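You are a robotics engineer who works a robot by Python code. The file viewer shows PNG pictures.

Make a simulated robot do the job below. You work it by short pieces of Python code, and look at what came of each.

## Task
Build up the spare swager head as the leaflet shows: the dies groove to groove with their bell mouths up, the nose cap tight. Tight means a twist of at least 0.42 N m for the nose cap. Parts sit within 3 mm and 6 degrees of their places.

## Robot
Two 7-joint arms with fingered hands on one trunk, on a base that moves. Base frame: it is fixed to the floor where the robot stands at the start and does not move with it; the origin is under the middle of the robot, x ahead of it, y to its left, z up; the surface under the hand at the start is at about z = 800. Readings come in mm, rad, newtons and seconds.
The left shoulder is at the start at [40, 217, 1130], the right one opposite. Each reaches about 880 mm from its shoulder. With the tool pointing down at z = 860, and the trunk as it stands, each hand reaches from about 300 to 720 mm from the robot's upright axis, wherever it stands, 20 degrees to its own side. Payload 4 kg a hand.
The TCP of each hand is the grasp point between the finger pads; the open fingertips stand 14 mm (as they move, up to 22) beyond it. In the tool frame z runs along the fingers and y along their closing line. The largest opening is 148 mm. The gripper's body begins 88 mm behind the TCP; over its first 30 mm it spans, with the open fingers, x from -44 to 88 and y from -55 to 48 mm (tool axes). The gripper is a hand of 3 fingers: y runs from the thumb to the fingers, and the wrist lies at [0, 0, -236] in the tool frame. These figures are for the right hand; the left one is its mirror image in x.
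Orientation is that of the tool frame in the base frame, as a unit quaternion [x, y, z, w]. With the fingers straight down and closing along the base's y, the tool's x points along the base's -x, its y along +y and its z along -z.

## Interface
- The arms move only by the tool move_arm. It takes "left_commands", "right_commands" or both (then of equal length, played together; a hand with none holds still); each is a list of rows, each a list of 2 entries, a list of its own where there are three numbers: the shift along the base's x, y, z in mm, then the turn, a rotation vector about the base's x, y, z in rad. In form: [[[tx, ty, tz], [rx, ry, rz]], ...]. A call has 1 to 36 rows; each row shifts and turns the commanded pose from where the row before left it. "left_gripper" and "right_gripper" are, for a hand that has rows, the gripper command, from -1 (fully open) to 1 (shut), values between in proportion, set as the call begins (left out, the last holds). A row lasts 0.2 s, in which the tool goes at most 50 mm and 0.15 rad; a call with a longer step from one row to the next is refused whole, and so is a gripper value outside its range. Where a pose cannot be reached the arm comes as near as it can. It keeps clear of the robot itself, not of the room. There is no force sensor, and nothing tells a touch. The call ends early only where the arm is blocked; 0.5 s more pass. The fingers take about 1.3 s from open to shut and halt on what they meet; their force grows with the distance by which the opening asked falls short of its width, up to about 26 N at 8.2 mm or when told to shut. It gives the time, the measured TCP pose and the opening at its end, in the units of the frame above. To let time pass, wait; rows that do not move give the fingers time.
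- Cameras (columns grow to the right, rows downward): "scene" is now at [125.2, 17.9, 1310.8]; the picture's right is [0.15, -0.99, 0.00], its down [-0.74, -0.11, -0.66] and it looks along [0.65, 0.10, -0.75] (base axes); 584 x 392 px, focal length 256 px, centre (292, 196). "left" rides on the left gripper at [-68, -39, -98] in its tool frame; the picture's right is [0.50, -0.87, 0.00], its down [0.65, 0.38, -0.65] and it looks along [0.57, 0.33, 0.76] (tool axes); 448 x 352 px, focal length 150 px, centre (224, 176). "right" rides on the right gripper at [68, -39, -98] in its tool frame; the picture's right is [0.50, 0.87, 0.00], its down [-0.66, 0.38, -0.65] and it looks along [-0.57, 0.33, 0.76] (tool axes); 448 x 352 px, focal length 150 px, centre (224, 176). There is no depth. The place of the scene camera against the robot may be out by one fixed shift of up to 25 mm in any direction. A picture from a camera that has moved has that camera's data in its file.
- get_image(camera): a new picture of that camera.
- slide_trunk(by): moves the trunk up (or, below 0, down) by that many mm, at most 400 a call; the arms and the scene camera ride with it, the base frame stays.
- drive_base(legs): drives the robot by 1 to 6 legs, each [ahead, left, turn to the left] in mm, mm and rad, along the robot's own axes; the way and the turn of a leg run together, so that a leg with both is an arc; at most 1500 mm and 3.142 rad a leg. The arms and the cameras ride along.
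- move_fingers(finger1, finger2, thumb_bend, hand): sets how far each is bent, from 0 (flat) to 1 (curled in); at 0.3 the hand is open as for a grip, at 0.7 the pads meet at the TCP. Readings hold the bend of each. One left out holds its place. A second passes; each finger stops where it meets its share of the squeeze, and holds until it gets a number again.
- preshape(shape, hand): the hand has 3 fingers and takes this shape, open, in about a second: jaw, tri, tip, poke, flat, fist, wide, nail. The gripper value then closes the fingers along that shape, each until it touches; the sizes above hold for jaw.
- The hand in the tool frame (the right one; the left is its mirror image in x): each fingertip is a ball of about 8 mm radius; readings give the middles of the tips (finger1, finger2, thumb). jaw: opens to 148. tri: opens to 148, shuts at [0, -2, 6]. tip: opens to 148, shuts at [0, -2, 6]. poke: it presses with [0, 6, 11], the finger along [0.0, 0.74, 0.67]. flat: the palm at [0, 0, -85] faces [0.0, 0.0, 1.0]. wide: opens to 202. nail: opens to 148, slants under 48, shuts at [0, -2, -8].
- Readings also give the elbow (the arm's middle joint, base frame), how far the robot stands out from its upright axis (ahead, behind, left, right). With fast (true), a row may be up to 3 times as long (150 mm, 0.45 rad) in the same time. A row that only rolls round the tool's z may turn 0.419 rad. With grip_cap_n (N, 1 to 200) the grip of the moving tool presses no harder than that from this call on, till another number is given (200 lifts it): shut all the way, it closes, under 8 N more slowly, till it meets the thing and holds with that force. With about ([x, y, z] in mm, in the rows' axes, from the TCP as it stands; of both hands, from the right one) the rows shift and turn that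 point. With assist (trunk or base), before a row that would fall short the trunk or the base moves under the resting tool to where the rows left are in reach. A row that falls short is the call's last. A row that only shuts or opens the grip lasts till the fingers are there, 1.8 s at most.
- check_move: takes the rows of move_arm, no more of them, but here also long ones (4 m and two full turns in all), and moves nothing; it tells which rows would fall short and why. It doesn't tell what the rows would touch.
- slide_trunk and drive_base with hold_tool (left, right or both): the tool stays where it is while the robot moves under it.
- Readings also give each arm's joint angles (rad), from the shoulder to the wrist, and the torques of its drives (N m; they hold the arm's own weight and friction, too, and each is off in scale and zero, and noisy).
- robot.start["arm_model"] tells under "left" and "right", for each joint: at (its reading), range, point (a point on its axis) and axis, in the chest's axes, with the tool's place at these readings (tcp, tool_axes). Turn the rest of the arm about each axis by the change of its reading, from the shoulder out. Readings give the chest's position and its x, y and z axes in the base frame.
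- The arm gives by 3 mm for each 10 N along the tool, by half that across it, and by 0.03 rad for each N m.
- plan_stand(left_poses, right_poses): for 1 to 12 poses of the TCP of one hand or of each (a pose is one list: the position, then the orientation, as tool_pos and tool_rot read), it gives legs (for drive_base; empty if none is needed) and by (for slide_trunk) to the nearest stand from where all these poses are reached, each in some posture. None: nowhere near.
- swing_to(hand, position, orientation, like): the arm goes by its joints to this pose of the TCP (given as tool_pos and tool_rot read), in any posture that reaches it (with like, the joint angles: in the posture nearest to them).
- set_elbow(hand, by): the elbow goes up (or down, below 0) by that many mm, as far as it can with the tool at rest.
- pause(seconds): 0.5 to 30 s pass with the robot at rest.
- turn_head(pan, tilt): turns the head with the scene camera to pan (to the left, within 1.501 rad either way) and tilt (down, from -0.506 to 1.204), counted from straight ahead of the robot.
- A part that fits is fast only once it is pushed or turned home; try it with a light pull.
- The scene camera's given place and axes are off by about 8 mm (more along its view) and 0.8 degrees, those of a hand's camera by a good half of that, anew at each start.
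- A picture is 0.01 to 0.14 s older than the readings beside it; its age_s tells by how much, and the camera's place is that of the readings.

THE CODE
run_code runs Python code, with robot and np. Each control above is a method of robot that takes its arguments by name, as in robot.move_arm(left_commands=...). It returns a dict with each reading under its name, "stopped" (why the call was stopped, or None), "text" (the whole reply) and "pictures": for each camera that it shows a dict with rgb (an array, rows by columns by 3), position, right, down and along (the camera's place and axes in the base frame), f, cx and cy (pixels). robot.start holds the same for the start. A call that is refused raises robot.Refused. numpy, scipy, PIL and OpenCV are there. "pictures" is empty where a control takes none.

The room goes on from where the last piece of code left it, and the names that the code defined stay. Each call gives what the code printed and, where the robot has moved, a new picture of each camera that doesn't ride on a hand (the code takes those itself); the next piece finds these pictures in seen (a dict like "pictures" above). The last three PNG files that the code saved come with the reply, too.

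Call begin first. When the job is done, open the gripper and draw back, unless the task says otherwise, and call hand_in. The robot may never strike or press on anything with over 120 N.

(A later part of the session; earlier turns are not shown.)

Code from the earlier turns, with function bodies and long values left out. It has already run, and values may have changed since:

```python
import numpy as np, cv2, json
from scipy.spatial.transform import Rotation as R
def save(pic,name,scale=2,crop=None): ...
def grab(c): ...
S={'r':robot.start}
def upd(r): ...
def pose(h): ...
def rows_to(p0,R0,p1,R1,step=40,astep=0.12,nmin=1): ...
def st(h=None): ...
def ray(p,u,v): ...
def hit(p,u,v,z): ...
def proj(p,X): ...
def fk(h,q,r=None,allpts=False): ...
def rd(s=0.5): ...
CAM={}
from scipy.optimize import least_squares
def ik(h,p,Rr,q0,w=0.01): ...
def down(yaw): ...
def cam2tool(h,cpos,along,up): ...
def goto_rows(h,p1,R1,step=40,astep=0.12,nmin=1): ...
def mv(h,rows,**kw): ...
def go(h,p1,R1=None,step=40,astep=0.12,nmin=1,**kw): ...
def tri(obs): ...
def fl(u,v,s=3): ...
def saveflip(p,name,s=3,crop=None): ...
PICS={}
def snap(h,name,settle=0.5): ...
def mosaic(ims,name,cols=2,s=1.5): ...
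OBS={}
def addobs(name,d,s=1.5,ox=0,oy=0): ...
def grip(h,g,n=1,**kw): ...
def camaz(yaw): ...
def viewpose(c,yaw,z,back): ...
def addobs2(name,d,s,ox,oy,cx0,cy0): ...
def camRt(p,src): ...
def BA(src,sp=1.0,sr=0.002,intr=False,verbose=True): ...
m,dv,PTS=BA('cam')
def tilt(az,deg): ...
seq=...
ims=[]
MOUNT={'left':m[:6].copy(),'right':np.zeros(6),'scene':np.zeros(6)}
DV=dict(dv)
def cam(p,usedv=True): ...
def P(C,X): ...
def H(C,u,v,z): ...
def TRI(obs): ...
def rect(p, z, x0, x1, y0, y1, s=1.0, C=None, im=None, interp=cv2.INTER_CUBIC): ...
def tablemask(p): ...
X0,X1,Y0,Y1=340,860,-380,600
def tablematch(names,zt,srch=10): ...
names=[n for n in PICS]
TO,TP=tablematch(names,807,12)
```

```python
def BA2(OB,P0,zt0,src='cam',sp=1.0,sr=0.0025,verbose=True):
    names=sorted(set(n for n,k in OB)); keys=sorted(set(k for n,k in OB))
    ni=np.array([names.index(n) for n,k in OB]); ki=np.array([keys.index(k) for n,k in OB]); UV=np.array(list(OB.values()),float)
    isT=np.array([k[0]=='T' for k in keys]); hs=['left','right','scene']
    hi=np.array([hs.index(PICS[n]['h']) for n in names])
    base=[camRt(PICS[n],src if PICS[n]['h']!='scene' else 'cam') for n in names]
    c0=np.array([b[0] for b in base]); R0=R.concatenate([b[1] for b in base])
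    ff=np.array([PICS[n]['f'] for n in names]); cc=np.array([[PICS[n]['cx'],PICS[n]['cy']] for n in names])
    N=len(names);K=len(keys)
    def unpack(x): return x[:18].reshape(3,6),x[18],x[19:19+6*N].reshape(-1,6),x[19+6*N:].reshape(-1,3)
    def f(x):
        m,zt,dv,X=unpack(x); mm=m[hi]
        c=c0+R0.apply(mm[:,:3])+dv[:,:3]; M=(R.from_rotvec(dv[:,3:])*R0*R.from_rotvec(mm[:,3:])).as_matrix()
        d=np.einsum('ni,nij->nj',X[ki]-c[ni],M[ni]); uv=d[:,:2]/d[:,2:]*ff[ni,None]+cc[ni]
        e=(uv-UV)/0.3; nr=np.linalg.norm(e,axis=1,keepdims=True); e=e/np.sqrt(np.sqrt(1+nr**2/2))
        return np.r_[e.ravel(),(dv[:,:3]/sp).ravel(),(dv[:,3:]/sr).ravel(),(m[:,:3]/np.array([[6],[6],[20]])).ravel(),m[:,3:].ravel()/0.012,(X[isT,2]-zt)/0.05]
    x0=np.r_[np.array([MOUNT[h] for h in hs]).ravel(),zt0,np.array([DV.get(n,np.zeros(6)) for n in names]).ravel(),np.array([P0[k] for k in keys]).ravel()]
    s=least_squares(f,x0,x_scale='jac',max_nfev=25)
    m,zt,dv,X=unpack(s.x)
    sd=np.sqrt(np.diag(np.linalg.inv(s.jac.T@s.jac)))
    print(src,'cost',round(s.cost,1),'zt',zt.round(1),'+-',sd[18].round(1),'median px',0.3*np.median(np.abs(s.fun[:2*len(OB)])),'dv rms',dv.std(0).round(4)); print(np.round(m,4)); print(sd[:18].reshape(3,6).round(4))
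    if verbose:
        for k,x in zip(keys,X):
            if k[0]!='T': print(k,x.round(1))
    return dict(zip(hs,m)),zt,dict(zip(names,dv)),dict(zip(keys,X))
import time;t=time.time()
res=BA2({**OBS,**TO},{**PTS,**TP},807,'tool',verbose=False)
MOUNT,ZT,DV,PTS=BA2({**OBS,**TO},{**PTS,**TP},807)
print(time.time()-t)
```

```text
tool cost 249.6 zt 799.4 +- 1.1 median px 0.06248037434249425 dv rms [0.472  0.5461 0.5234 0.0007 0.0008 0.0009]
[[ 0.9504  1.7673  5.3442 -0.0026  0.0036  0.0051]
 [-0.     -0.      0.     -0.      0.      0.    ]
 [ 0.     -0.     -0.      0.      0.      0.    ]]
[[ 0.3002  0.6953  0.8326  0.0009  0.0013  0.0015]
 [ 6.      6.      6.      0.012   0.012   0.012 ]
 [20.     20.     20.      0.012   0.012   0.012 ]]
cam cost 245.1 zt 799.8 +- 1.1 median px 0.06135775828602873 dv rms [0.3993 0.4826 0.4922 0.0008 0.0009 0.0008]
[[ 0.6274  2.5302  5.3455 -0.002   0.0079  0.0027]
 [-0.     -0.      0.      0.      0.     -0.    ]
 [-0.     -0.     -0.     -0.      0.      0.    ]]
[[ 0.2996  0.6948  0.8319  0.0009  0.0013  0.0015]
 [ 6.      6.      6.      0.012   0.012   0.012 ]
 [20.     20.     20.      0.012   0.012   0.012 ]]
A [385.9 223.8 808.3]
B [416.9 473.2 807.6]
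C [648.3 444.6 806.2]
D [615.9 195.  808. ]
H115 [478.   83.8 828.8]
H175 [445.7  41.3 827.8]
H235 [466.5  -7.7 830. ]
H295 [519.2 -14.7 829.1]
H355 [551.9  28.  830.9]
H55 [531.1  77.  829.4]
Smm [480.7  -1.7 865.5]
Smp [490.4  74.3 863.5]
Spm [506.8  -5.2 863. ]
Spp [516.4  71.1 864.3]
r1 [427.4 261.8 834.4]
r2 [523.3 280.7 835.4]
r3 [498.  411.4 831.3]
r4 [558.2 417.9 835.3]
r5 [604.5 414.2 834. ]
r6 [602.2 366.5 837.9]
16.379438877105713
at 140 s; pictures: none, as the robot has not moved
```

```python
from scipy.ndimage import map_coordinates
def circ(cx,cy,r,z,a0=0,a1=360,n=40):
    a=np.radians(np.linspace(a0,a1,n,endpoint=(a1-a0)<360)); return np.c_[cx+r*np.cos(a),cy+r*np.sin(a),np.full(n,z)]
def seg(A,B,n=20): return np.linspace(A,B,n)
def head_curves(x):
    cx,cy,zc,zs,rh,Rh,ph,rs,w,sa,r1,r2,r3=x
    cv=[]
    for k in range(6):
        a=np.radians(ph+60*k); cv.append(circ(cx+Rh*np.cos(a),cy+Rh*np.sin(a),rh,zc,n=24))
    al=np.degrees(np.arcsin(w/2/rs))
    cv.append(circ(cx,cy,rs,zs,sa+al+3,sa+180-al-3,25)); cv.append(circ(cx,cy,rs,zs,sa+180+al+3,sa+360-al-3,25))
    u=np.array([np.cos(np.radians(sa)),np.sin(np.radians(sa)),0]); v=np.array([-u[1],u[0],0]); c=np.array([cx,cy,zs])
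    for sg in (1,-1): cv.append(seg(c+sg*v*w/2-u*35,c+sg*v*w/2+u*35,25))
    cv+= [circ(cx,cy,r1,zc,n=50),circ(cx,cy,r2,zc,n=50),circ(cx,cy,r3,zc,n=50)]
    return cv
def overlay(p,curves,crop=None,s=5,C=None,col=(255,0,0),dots=False,flip=False):
    C=C or cam(p)
    if crop is None:
        uv=np.vstack([P(C,c) for c in curves]); crop=(int(max(0,np.nanmin(uv[:,0])-10)),int(max(0,np.nanmin(uv[:,1])-10)),int(np.nanmax(uv[:,0])+10),int(np.nanmax(uv[:,1])+10))
    x0,y0,x1,y1=crop; im=cv2.resize(p['rgb'][y0:y1,x0:x1],None,fx=s,fy=s,interpolation=cv2.INTER_CUBIC)
    for c in curves:
        uv=(P(C,c)-[x0,y0])*s-0.5; uv=uv[~np.isnan(uv).any(1)]
        if dots:
            for a in uv: cv2.circle(im,(int(round(a[0])),int(round(a[1]))),1,col,-1)
        elif len(uv): cv2.polylines(im,[np.round(uv*16).astype(np.int32)],False,col,1,cv2.LINE_AA,4)
    return im[::-1,::-1].copy() if flip else im
def edge_find(p,C,curves,vis,rng=2.5,thr=12):
    im=p['rgb'].astype(np.float32); out=[]; ts=np.arange(-rng-1,rng+1.01,0.25)
    for ci,c in enumerate(curves):
        uv=P(C,c); t=np.gradient(uv,axis=0); nn=np.c_[-t[:,1],t[:,0]]; nn/=np.linalg.norm(nn,axis=1,keepdims=True)+1e-9
        for i in range(len(c)):
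            if np.isnan(uv[i]).any() or np.isnan(nn[i]).any() or not(4<uv[i,0]<im.shape[1]-4 and 4<uv[i,1]<im.shape[0]-4) or not vis(ci,c[i],uv[i],C): continue
            s=uv[i]+ts[:,None]*nn[i]-0.5
            v=np.stack([map_coordinates(im[...,k],[s[:,1],s[:,0]],order=1) for k in range(3)],1)
            g=np.linalg.norm(v[8:]-v[:-8],axis=1)/1.7; j=g.argmax()
            if g[j]<thr or j==0 or j==len(g)-1: continue
            w=np.clip(g-0.6*g[j],0,None); w[np.abs(np.arange(len(g))-j)>5]=0
            off=(w@ts[4:-4])/w.sum()
            out.append((ci,i,uv[i]+off*nn[i],nn[i]))
    return out
def openhand_free(uv):
    u,v=uv; return not(v>275 or (v>90 and (40<u<130 or 313<u<402)) or (v>208 and 208<u<236))
def head_vis(x,handfree=openhand_free):
    def vis(ci,X,uv,C):
        if not handfree(uv): return False
        if X[2]<x[3]-1:
            for z in np.linspace(X[2],x[3],5)[1:]:
                Y=X+(C['c']-X)*(z-X[2])/(C['c'][2]-X[2])
                if np.hypot(Y[0]-x[0],Y[1]-x[1])<x[7]+2: return False
        return True
    return vis
def fit_model(pics,curvef,x0,visf,free=None,iters=(3,2,1.5),prior=None):
    x=np.array(x0,float); free=np.arange(len(x)) if free is None else np.array(free)
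    Cs=[cam(p) for p in pics]
    for rng in iters:
        cv=curvef(x); E=[edge_find(p,C,cv,visf(x),rng) for p,C in zip(pics,Cs)]
        off=np.r_[0,np.cumsum([len(c) for c in cv])]
        D=[(np.array([off[e[0]]+e[1] for e in Ei],int),np.array([e[2] for e in Ei]),np.array([e[3] for e in Ei])) for Ei in E]
        def f(y):
            xx=x.copy(); xx[free]=y; A=np.vstack(curvef(xx))
            r=[((P(C,A[d[0]])-d[1])*d[2]).sum(1) for C,d in zip(Cs,D) if len(d[0])]
            if prior is not None: r.append(0.3*(y-np.array(x0)[free])/np.array(prior))
            return np.concatenate(r)
        s=least_squares(f,x[free],loss='cauchy',f_scale=0.4); x[free]=s.x
    return x,(len(s.fun),float(np.median(np.abs(s.fun))))
hp=[PICS[n] for n in ['h0','h1','h2','h3','hc0','hc1','hc2','hc3','lc0','lc3','lc4','lc7','lc12','lc10']]
HX,info=fit_model(hp,head_curves,[498.7,34.7,829.5,864,9.7,53.4,52.8,40.5,26.3,82.8,65,77,88],head_vis,iters=(4,3,2,1.5))
print(HX.round(2),info)
mosaic([overlay(PICS[n],head_curves(HX),s=4,dots=True) for n in ['hc0','hc1','hc2','hc3']],'a.png',s=1)
```

```text
[498.85  34.72 835.59 863.46   9.76  53.84  52.93  40.22  26.17  82.77  64.07  74.94  84.12] (4310, 0.22164253762302877)
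at 140 s; pictures: a.png
```

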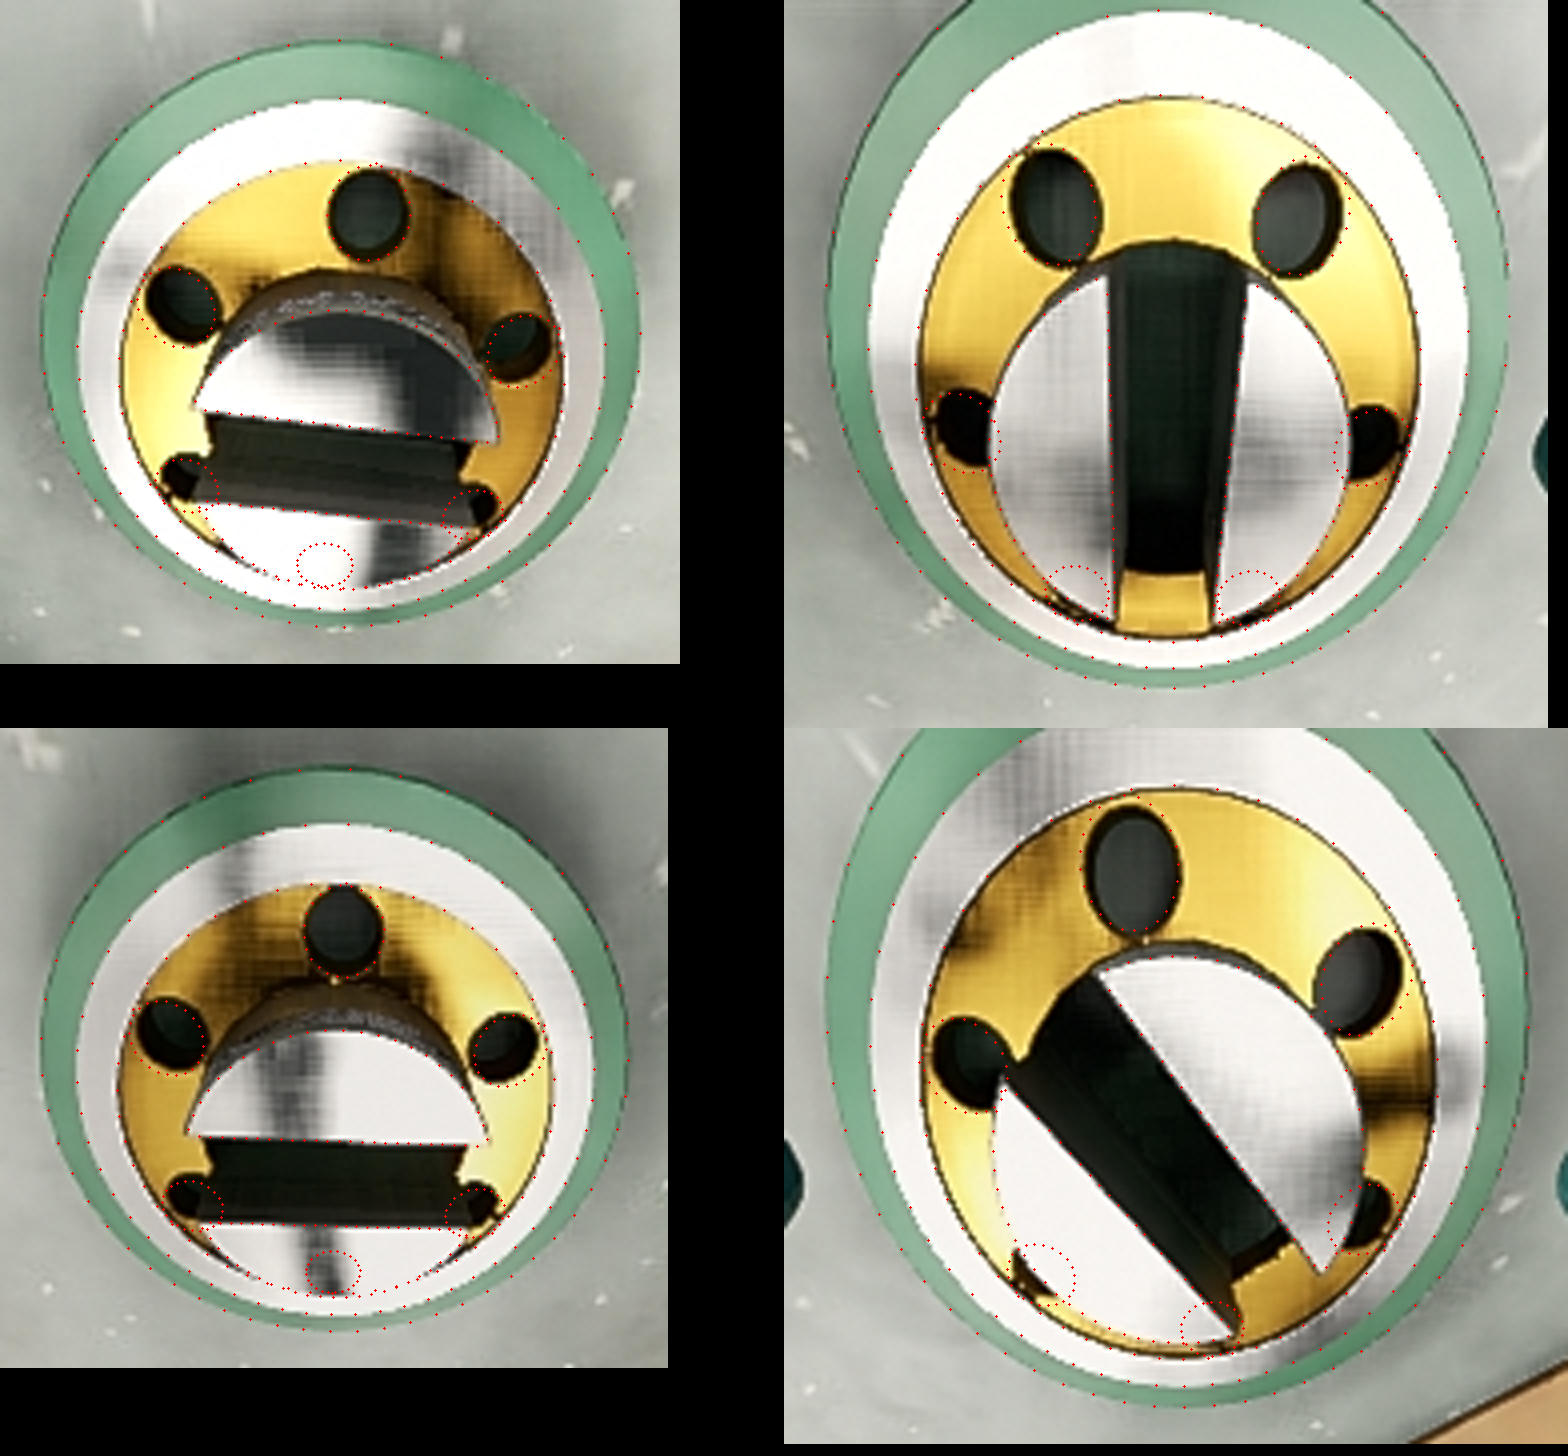

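```python
def head_curves(x):
    cx,cy,zc,zs,rh,Rh,ph,rs,w,sa,r1,r2,r3,z1,z2=x
    cv=[]
    for k in range(6):
        a=np.radians(ph+60*k); cv.append(circ(cx+Rh*np.cos(a),cy+Rh*np.sin(a),rh,zc,n=24))
    al=np.degrees(np.arcsin(w/2/rs))
    cv.append(circ(cx,cy,rs,zs,sa+al+3,sa+180-al-3,25)); cv.append(circ(cx,cy,rs,zs,sa+180+al+3,sa+360-al-3,25))
    u=np.array([np.cos(np.radians(sa)),np.sin(np.radians(sa)),0]); v=np.array([-u[1],u[0],0]); c=np.array([cx,cy,zs])
    for sg in (1,-1): cv.append(seg(c+sg*v*w/2-u*35,c+sg*v*w/2+u*35,25))
    cv+= [circ(cx,cy,r1,z1,n=50),circ(cx,cy,r2,z1,n=50),circ(cx,cy,r3,z2,n=50)]
    return cv
x=np.r_[HX,836,836]; x[2]=830
HX,info=fit_model(hp,head_curves,x,head_vis,iters=(3,2,1.5,1.5))
print(HX.round(2),info)
def gam(im,g=0.45): return (255*(im/255.)**g).astype(np.uint8)
mosaic([gam(rect(PICS[n],863.5,435,565,-30,100,s=5)) for n in ['hc0','hc1','hc2','hc3']],'a.png',s=1)
mosaic([overlay(PICS[n],head_curves(HX),s=4,dots=True) for n in ['hc0','hc1','hc2','hc3']],'b.png',s=1)
```

```text
[498.85  34.7  831.17 863.45   9.82  52.81  52.74  40.23  26.17  82.77  64.03  74.89  84.12 835.82 835.57] (4450, 0.17434736681160584)
at 140 s; pictures: a.png, b.png
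```

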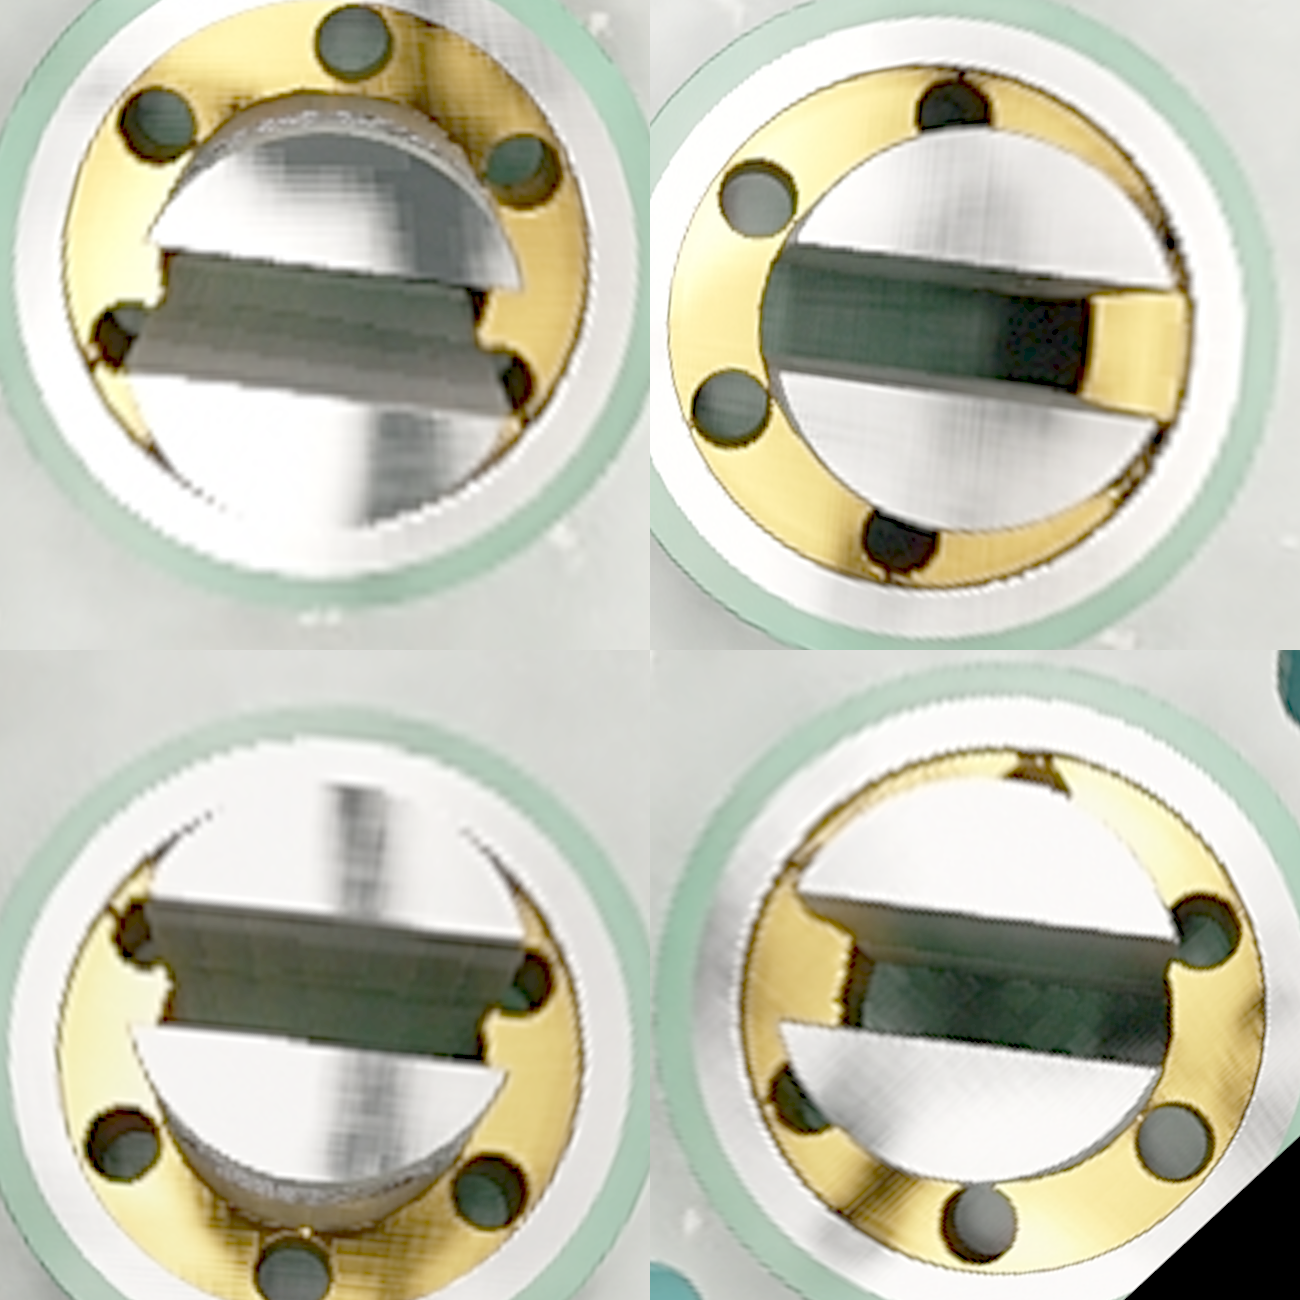

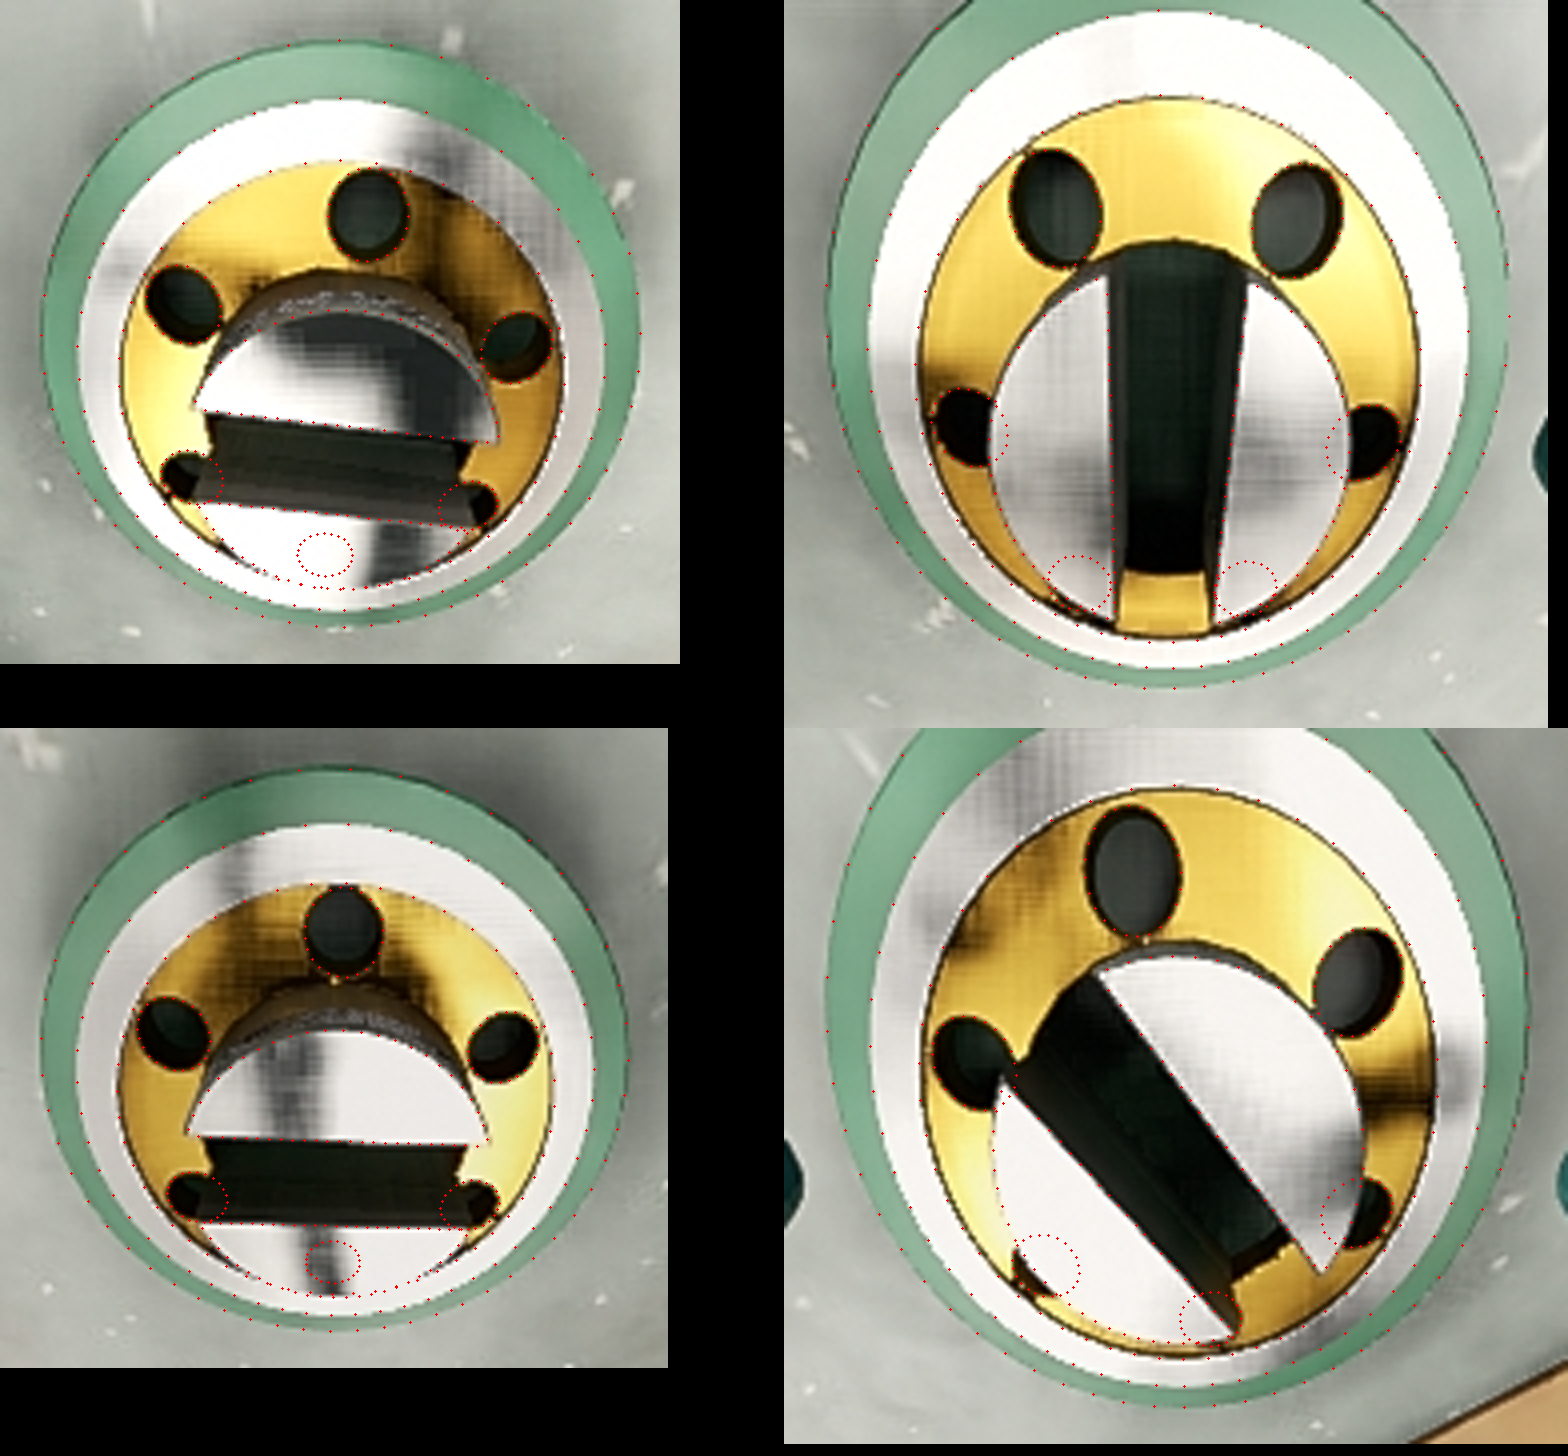

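```python
for nm,obs in dict(d1=[('b0',403,140),('b2',222,685-528),('b3',959-672,805-528)],d2=[('b0',340,243),('b2',343,740-528),('b3',995-672,722-528)],k1=[('b0',297,137),('b1',1100-672,187),('b2',240,768-528)],k2=[('b1',925-672,184),('b3',1103-672,674-528),('b0',262,275)]).items():
    print(nm,TRI([(cam(PICS[n]),u/1.5,v/1.5) for n,u,v in obs]))
go('left',[500,250,930],down(150))
ims=[]
seq=[([440,330,905],150),([440,420,905],150),([550,400,905],150),([580,280,905],150),
     ([570,270,905],240),([545,370,905],240),([430,410,905],240),([430,300,905],240),
     ([450,300,905],30),([460,420,905],30),([580,380,905],30),([600,260,905],30)]
for i,(pp,yaw) in enumerate(seq):
    go('left',pp,down(yaw)); p=snap('left','bc%d'%i); ims.append(p['rgb'][:260,80:370])
mosaic(ims[:4],'a.png',s=2.4);mosaic(ims[4:8],'b.png',s=2.4);mosaic(ims[8:],'c.png',s=2.4)
```

```text
d1 (array([439.83849904, 410.91908132, 861.72457454]), [[0.2, 0.1], [-0.7, 0.7], [-0.2, -0.6]])
d2 (array([549.58542325, 358.61515816, 859.12787122]), [[-0.4, 0.7], [-0.5, -1.0], [0.5, 0.2]])
k1 (array([435.3899206 , 322.13660314, 863.45914706]), [[0.1, -1.8], [0.2, 0.7], [1.3, 0.6]])
k2 (array([593.29280471, 261.57768963, 862.02480048]), [[-0.3, 1.2], [2.5, 0.1], [1.0, -1.1]])
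!! left hand out of reach, approached as far as the arm can: row 6 (row 6: joint 5, 7 at its end (1 is at the shoulder); short by 2.0 mm and 0.122 rad)
!! left hand out of reach, approached as far as the arm can: row 1 (row 1: joint 5, 7 at its end (1 is at the shoulder); short by 6.0 mm and 0.105 rad)
!! left hand out of reach, approached as far as the arm can: row 1 (row 1: joint 5, 7 at its end (1 is at the shoulder); short by 8.0 mm and 0.105 rad)
!! left hand out of reach, approached as far as the arm can: row 1 (row 1: joint 5, 7 at its end (1 is at the shoulder); short by 9.0 mm and 0.105 rad)
at 164 s; pictures: scene, a.png, b.png, c.png
```

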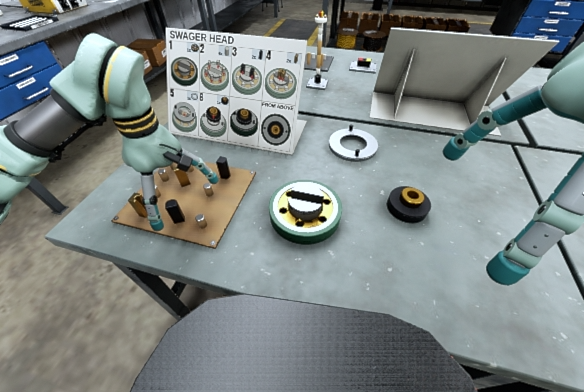

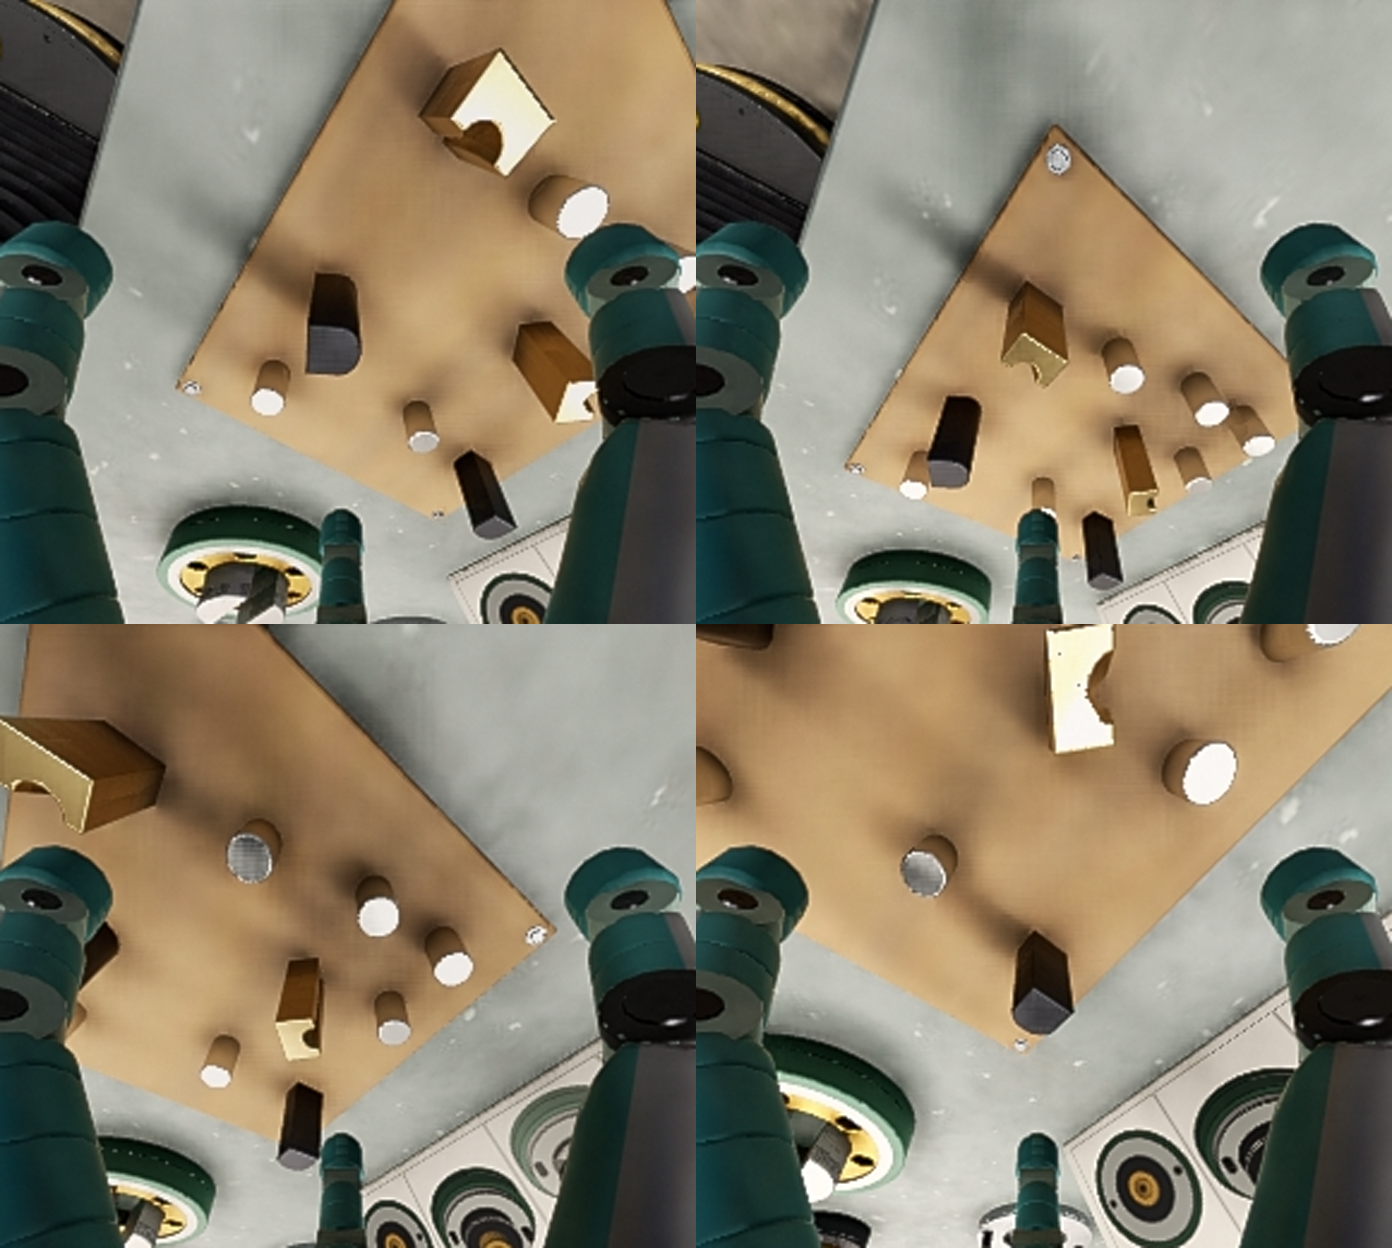

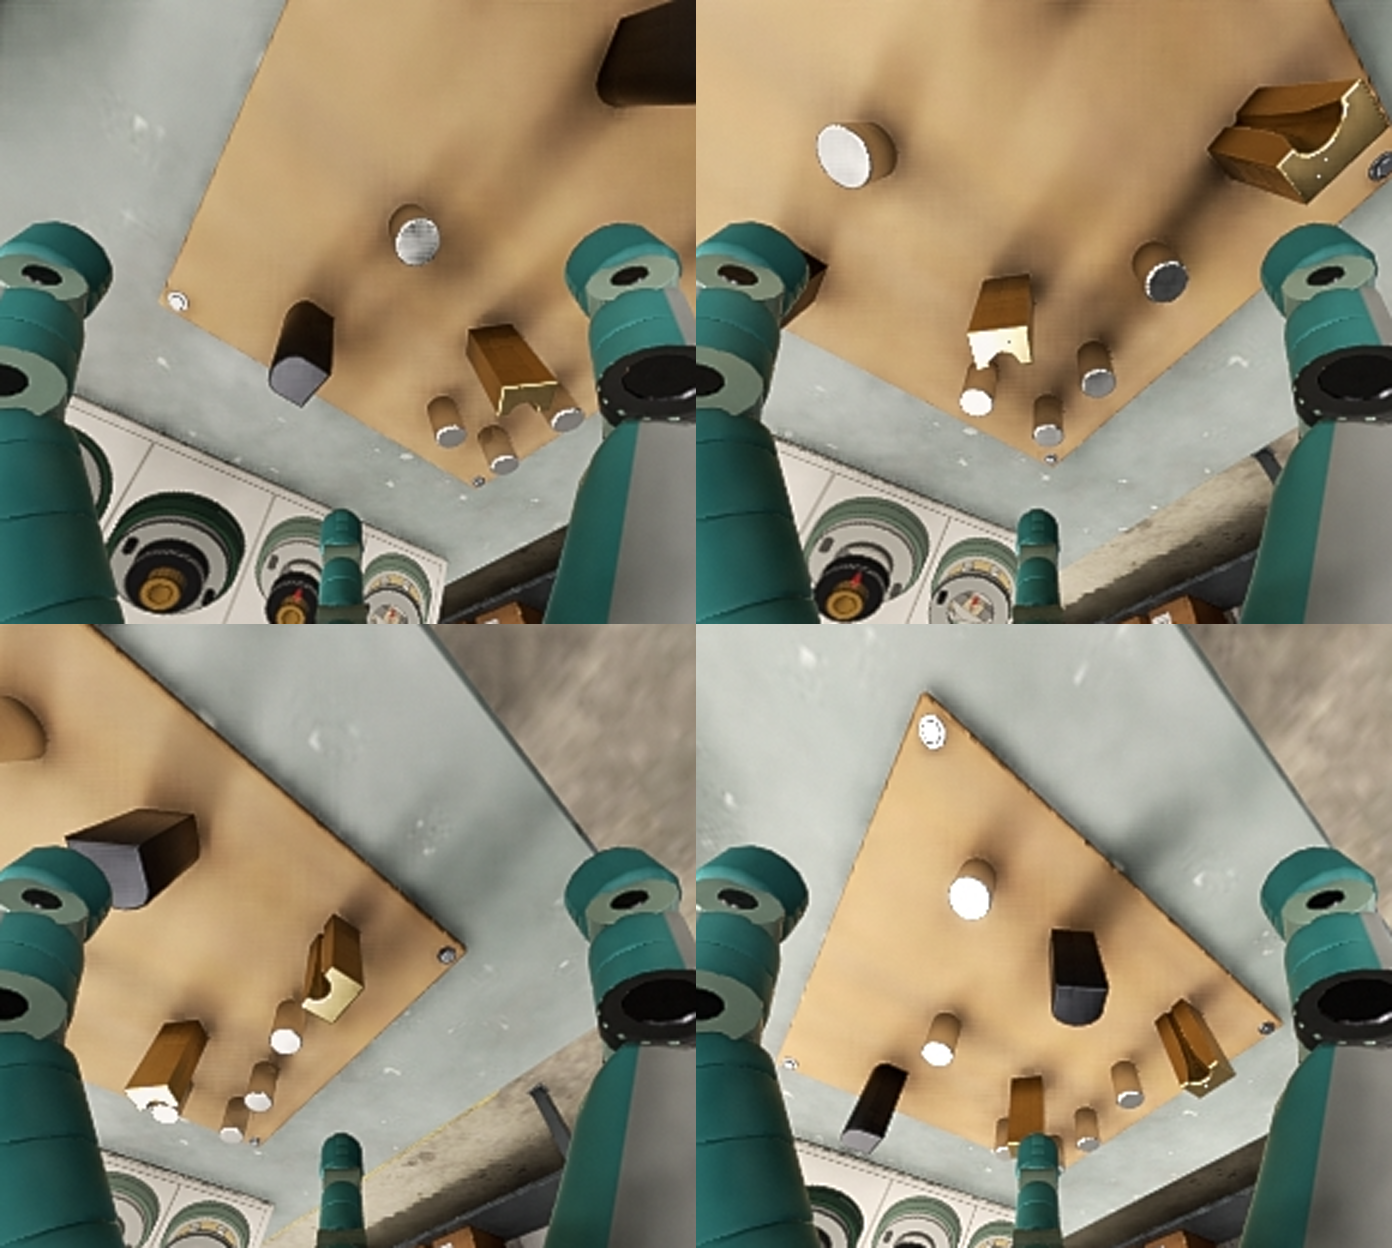

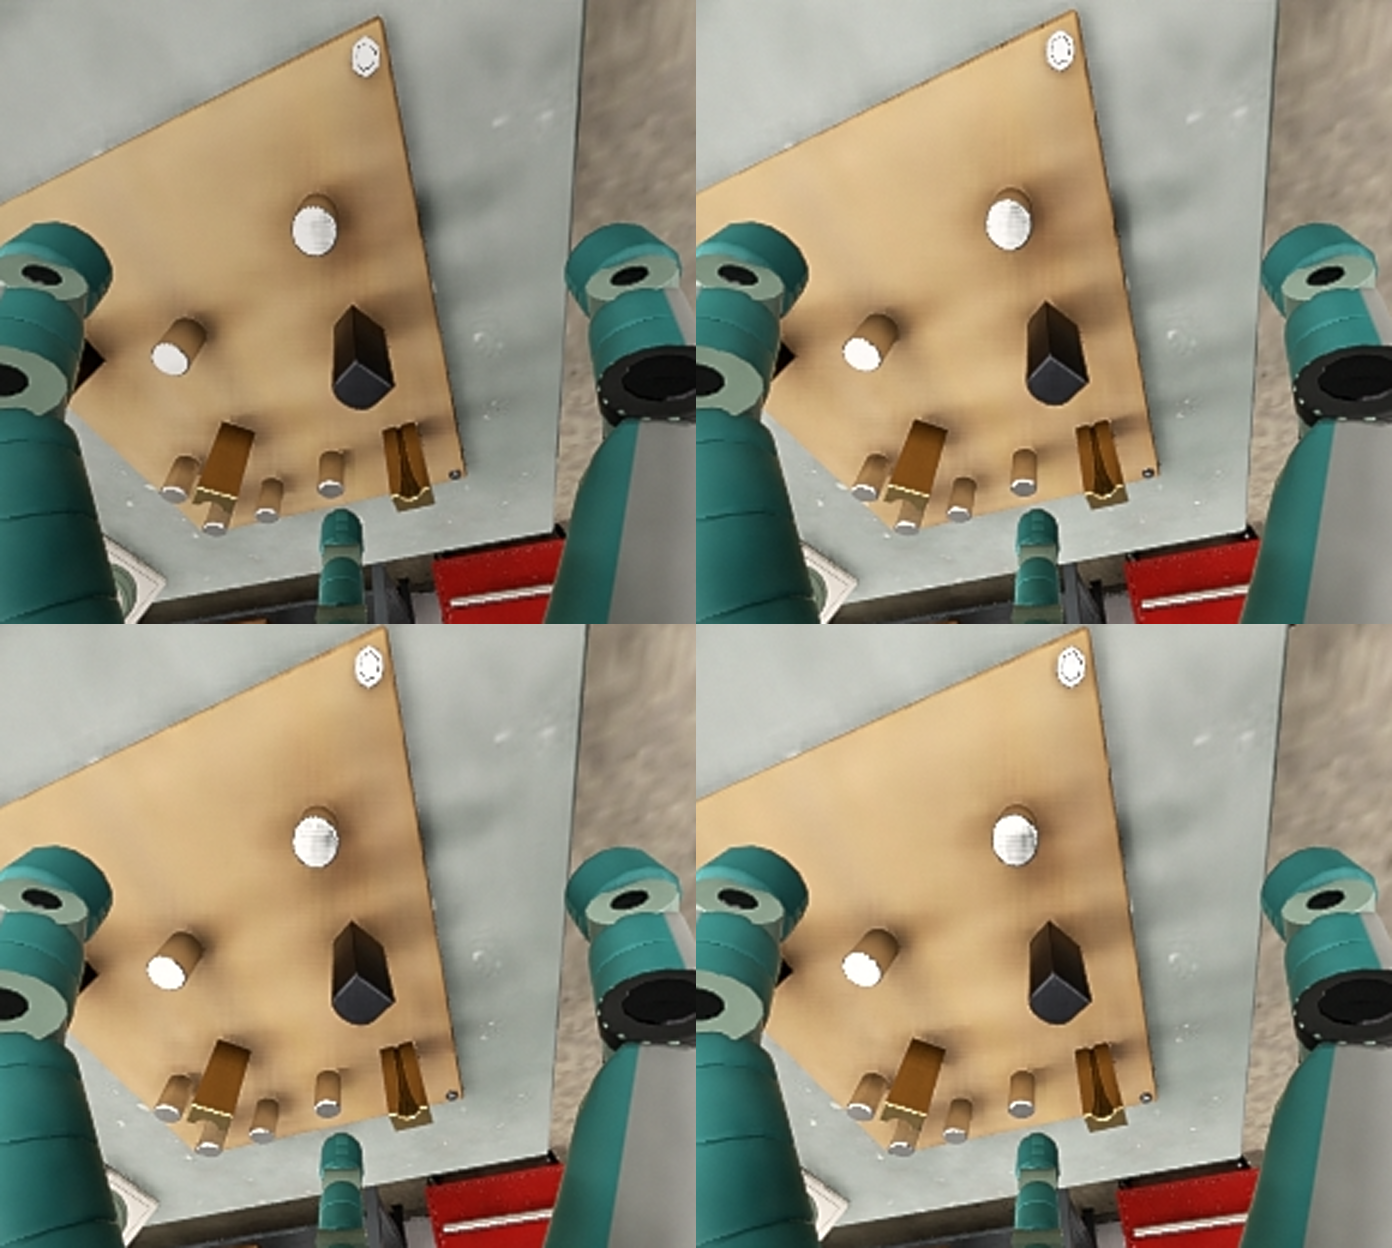

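```python
YOFF={'left':(1,100),'right':(-1,20)}
def split(Rr):
    # Rr = swing * down(yaw)
    z=Rr.apply([0,0,1]); ax=np.cross([0,0,-1],z); s=np.linalg.norm(ax)
    sw=R.from_rotvec(ax/s*np.arctan2(s,-z[2])) if s>1e-9 else R.identity()
    y=(sw.inv()*Rr*down(0).inv()).as_rotvec()[2]
    return sw,np.degrees(y)
def cyaw(h):
    sw,y=split(pose(h)[1]); k,o=YOFF[h]; e=k*np.degrees(S['r'][h+'_joint angles'][6])+o
    return y+360*np.round((e-y)/360)
def rows_y(h,p1,yaw,sw1=None,step=40,astep=0.13,nmin=1):
    p0,R0=pose(h); sw0,_=split(R0); y0=cyaw(h); sw1=sw1 or R.identity()
    dsw=(sw1*sw0.inv()).as_rotvec(); d=np.array(p1,float)-p0
    n=int(max(nmin,np.ceil(np.linalg.norm(d)/step),np.ceil((abs(np.radians(yaw-y0))+np.linalg.norm(dsw))/astep)))
    rows=[];Rp=R0
    for i in range(1,n+1):
        Ri=R.from_rotvec(dsw*i/n)*sw0*down(y0+(yaw-y0)*i/n)
        rows.append([(d/n).tolist(),(Ri*Rp.inv()).as_rotvec().tolist()]); Rp=Ri
    return rows
def gy(h,p1,yaw,sw1=None,step=40,astep=0.13,nmin=1,**kw):
    return mv(h,rows_y(h,p1,yaw,sw1,step,astep,nmin),**kw)
print(cyaw('left'))
ims=[]
for i,(pp,yaw) in enumerate([([450,300,905],30),([460,420,905],30),([580,380,905],50),([600,260,905],30)]):
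    gy('left',pp,yaw); p=snap('left','bc%d'%(12+i)); ims.append(p['rgb'][:260,80:370])
mosaic(ims,'a.png',s=2.4); st('left')
```

```text
275.5143132653121
left t 177.1 [601.2 260.5 903.9] rot [-0.261  0.965  0.003  0.001] w 147.1 j [1.634, 0.613, -1.648, 1.255, -2.115, 1.878, -1.0]
at 177 s; pictures: scene, a.png
```

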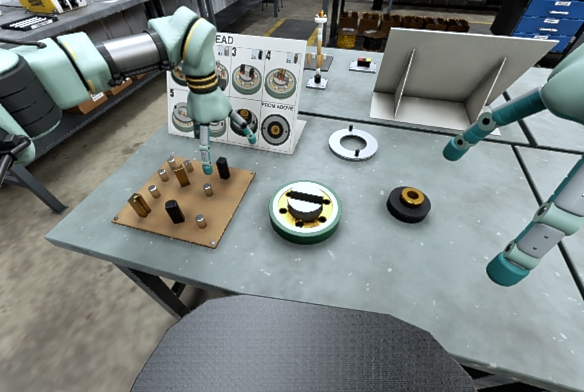

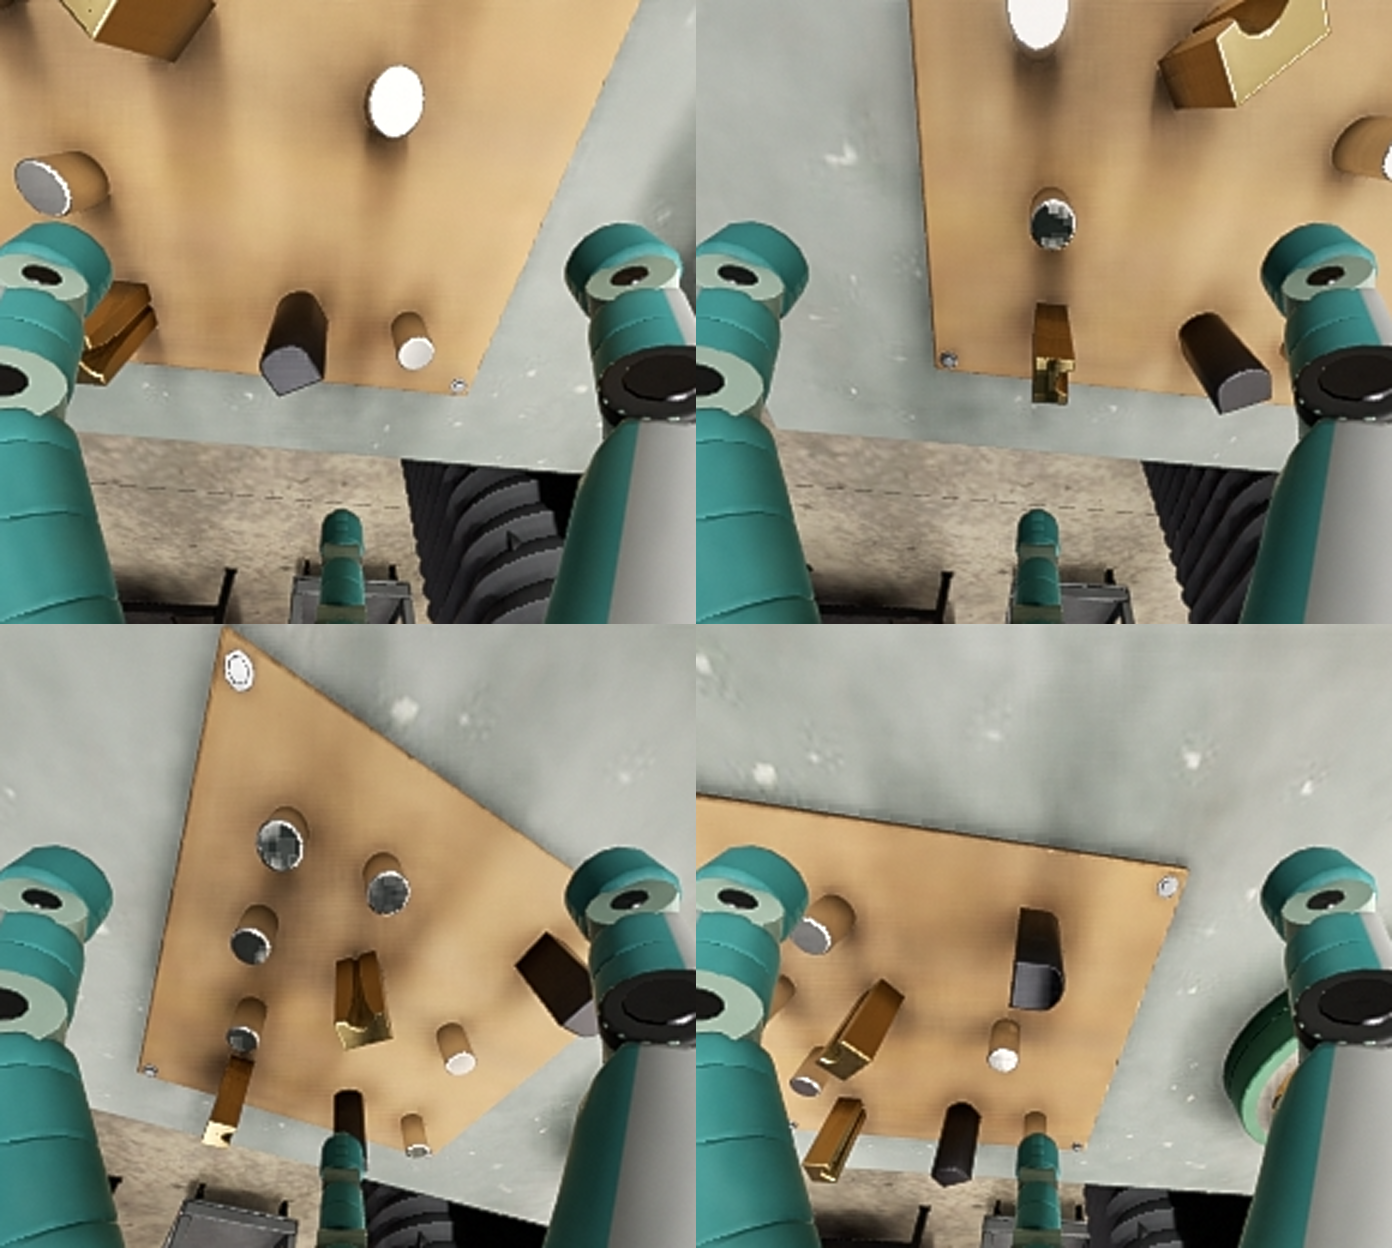

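```python
bn=['bc%d'%i for i in [0,1,2,3,4,5,6,7,8,12,13,14,15]]
parts=dict(d1=(440,411),d2=(549.6,358.6),k1=(435.4,322),k2=(593.3,261.6))
ims=[]
for k,(x,y) in parts.items():
    sc=[]
    for n in bn:
        C=cam(PICS[n]); uv=P(C,[x,y,861])
        ok=not np.isnan(uv).any() and all(openhand_free(uv+d) for d in [(0,0),(12,0),(-12,0),(0,12)]) and 15<uv[0]<433 and 15<uv[1]
        if ok: sc.append((np.linalg.norm(C['c']-[x,y,861]),n))
    sc.sort(); print(k,[n for _,n in sc])
    for _,n in (sc+sc)[:5]:
        im=gam(rect(PICS[n],861,x-22,x+22,y-22,y+22,s=6.4),0.7).copy(); cv2.putText(im,k+' '+n,(3,15),0,0.5,(255,255,255)); ims.append(im)
mosaic(ims,'a.png',cols=5,s=1)
```

```text
d1 ['bc0', 'bc6', 'bc5', 'bc1', 'bc2', 'bc13', 'bc7', 'bc8', 'bc14']
d2 ['bc3', 'bc13', 'bc5', 'bc14', 'bc2', 'bc4', 'bc15', 'bc6', 'bc1', 'bc8']
k1 ['bc0', 'bc12', 'bc8', 'bc7', 'bc1', 'bc15']
k2 ['bc15', 'bc4', 'bc3', 'bc7', 'bc0', 'bc1']
at 177 s; pictures: a.png
```

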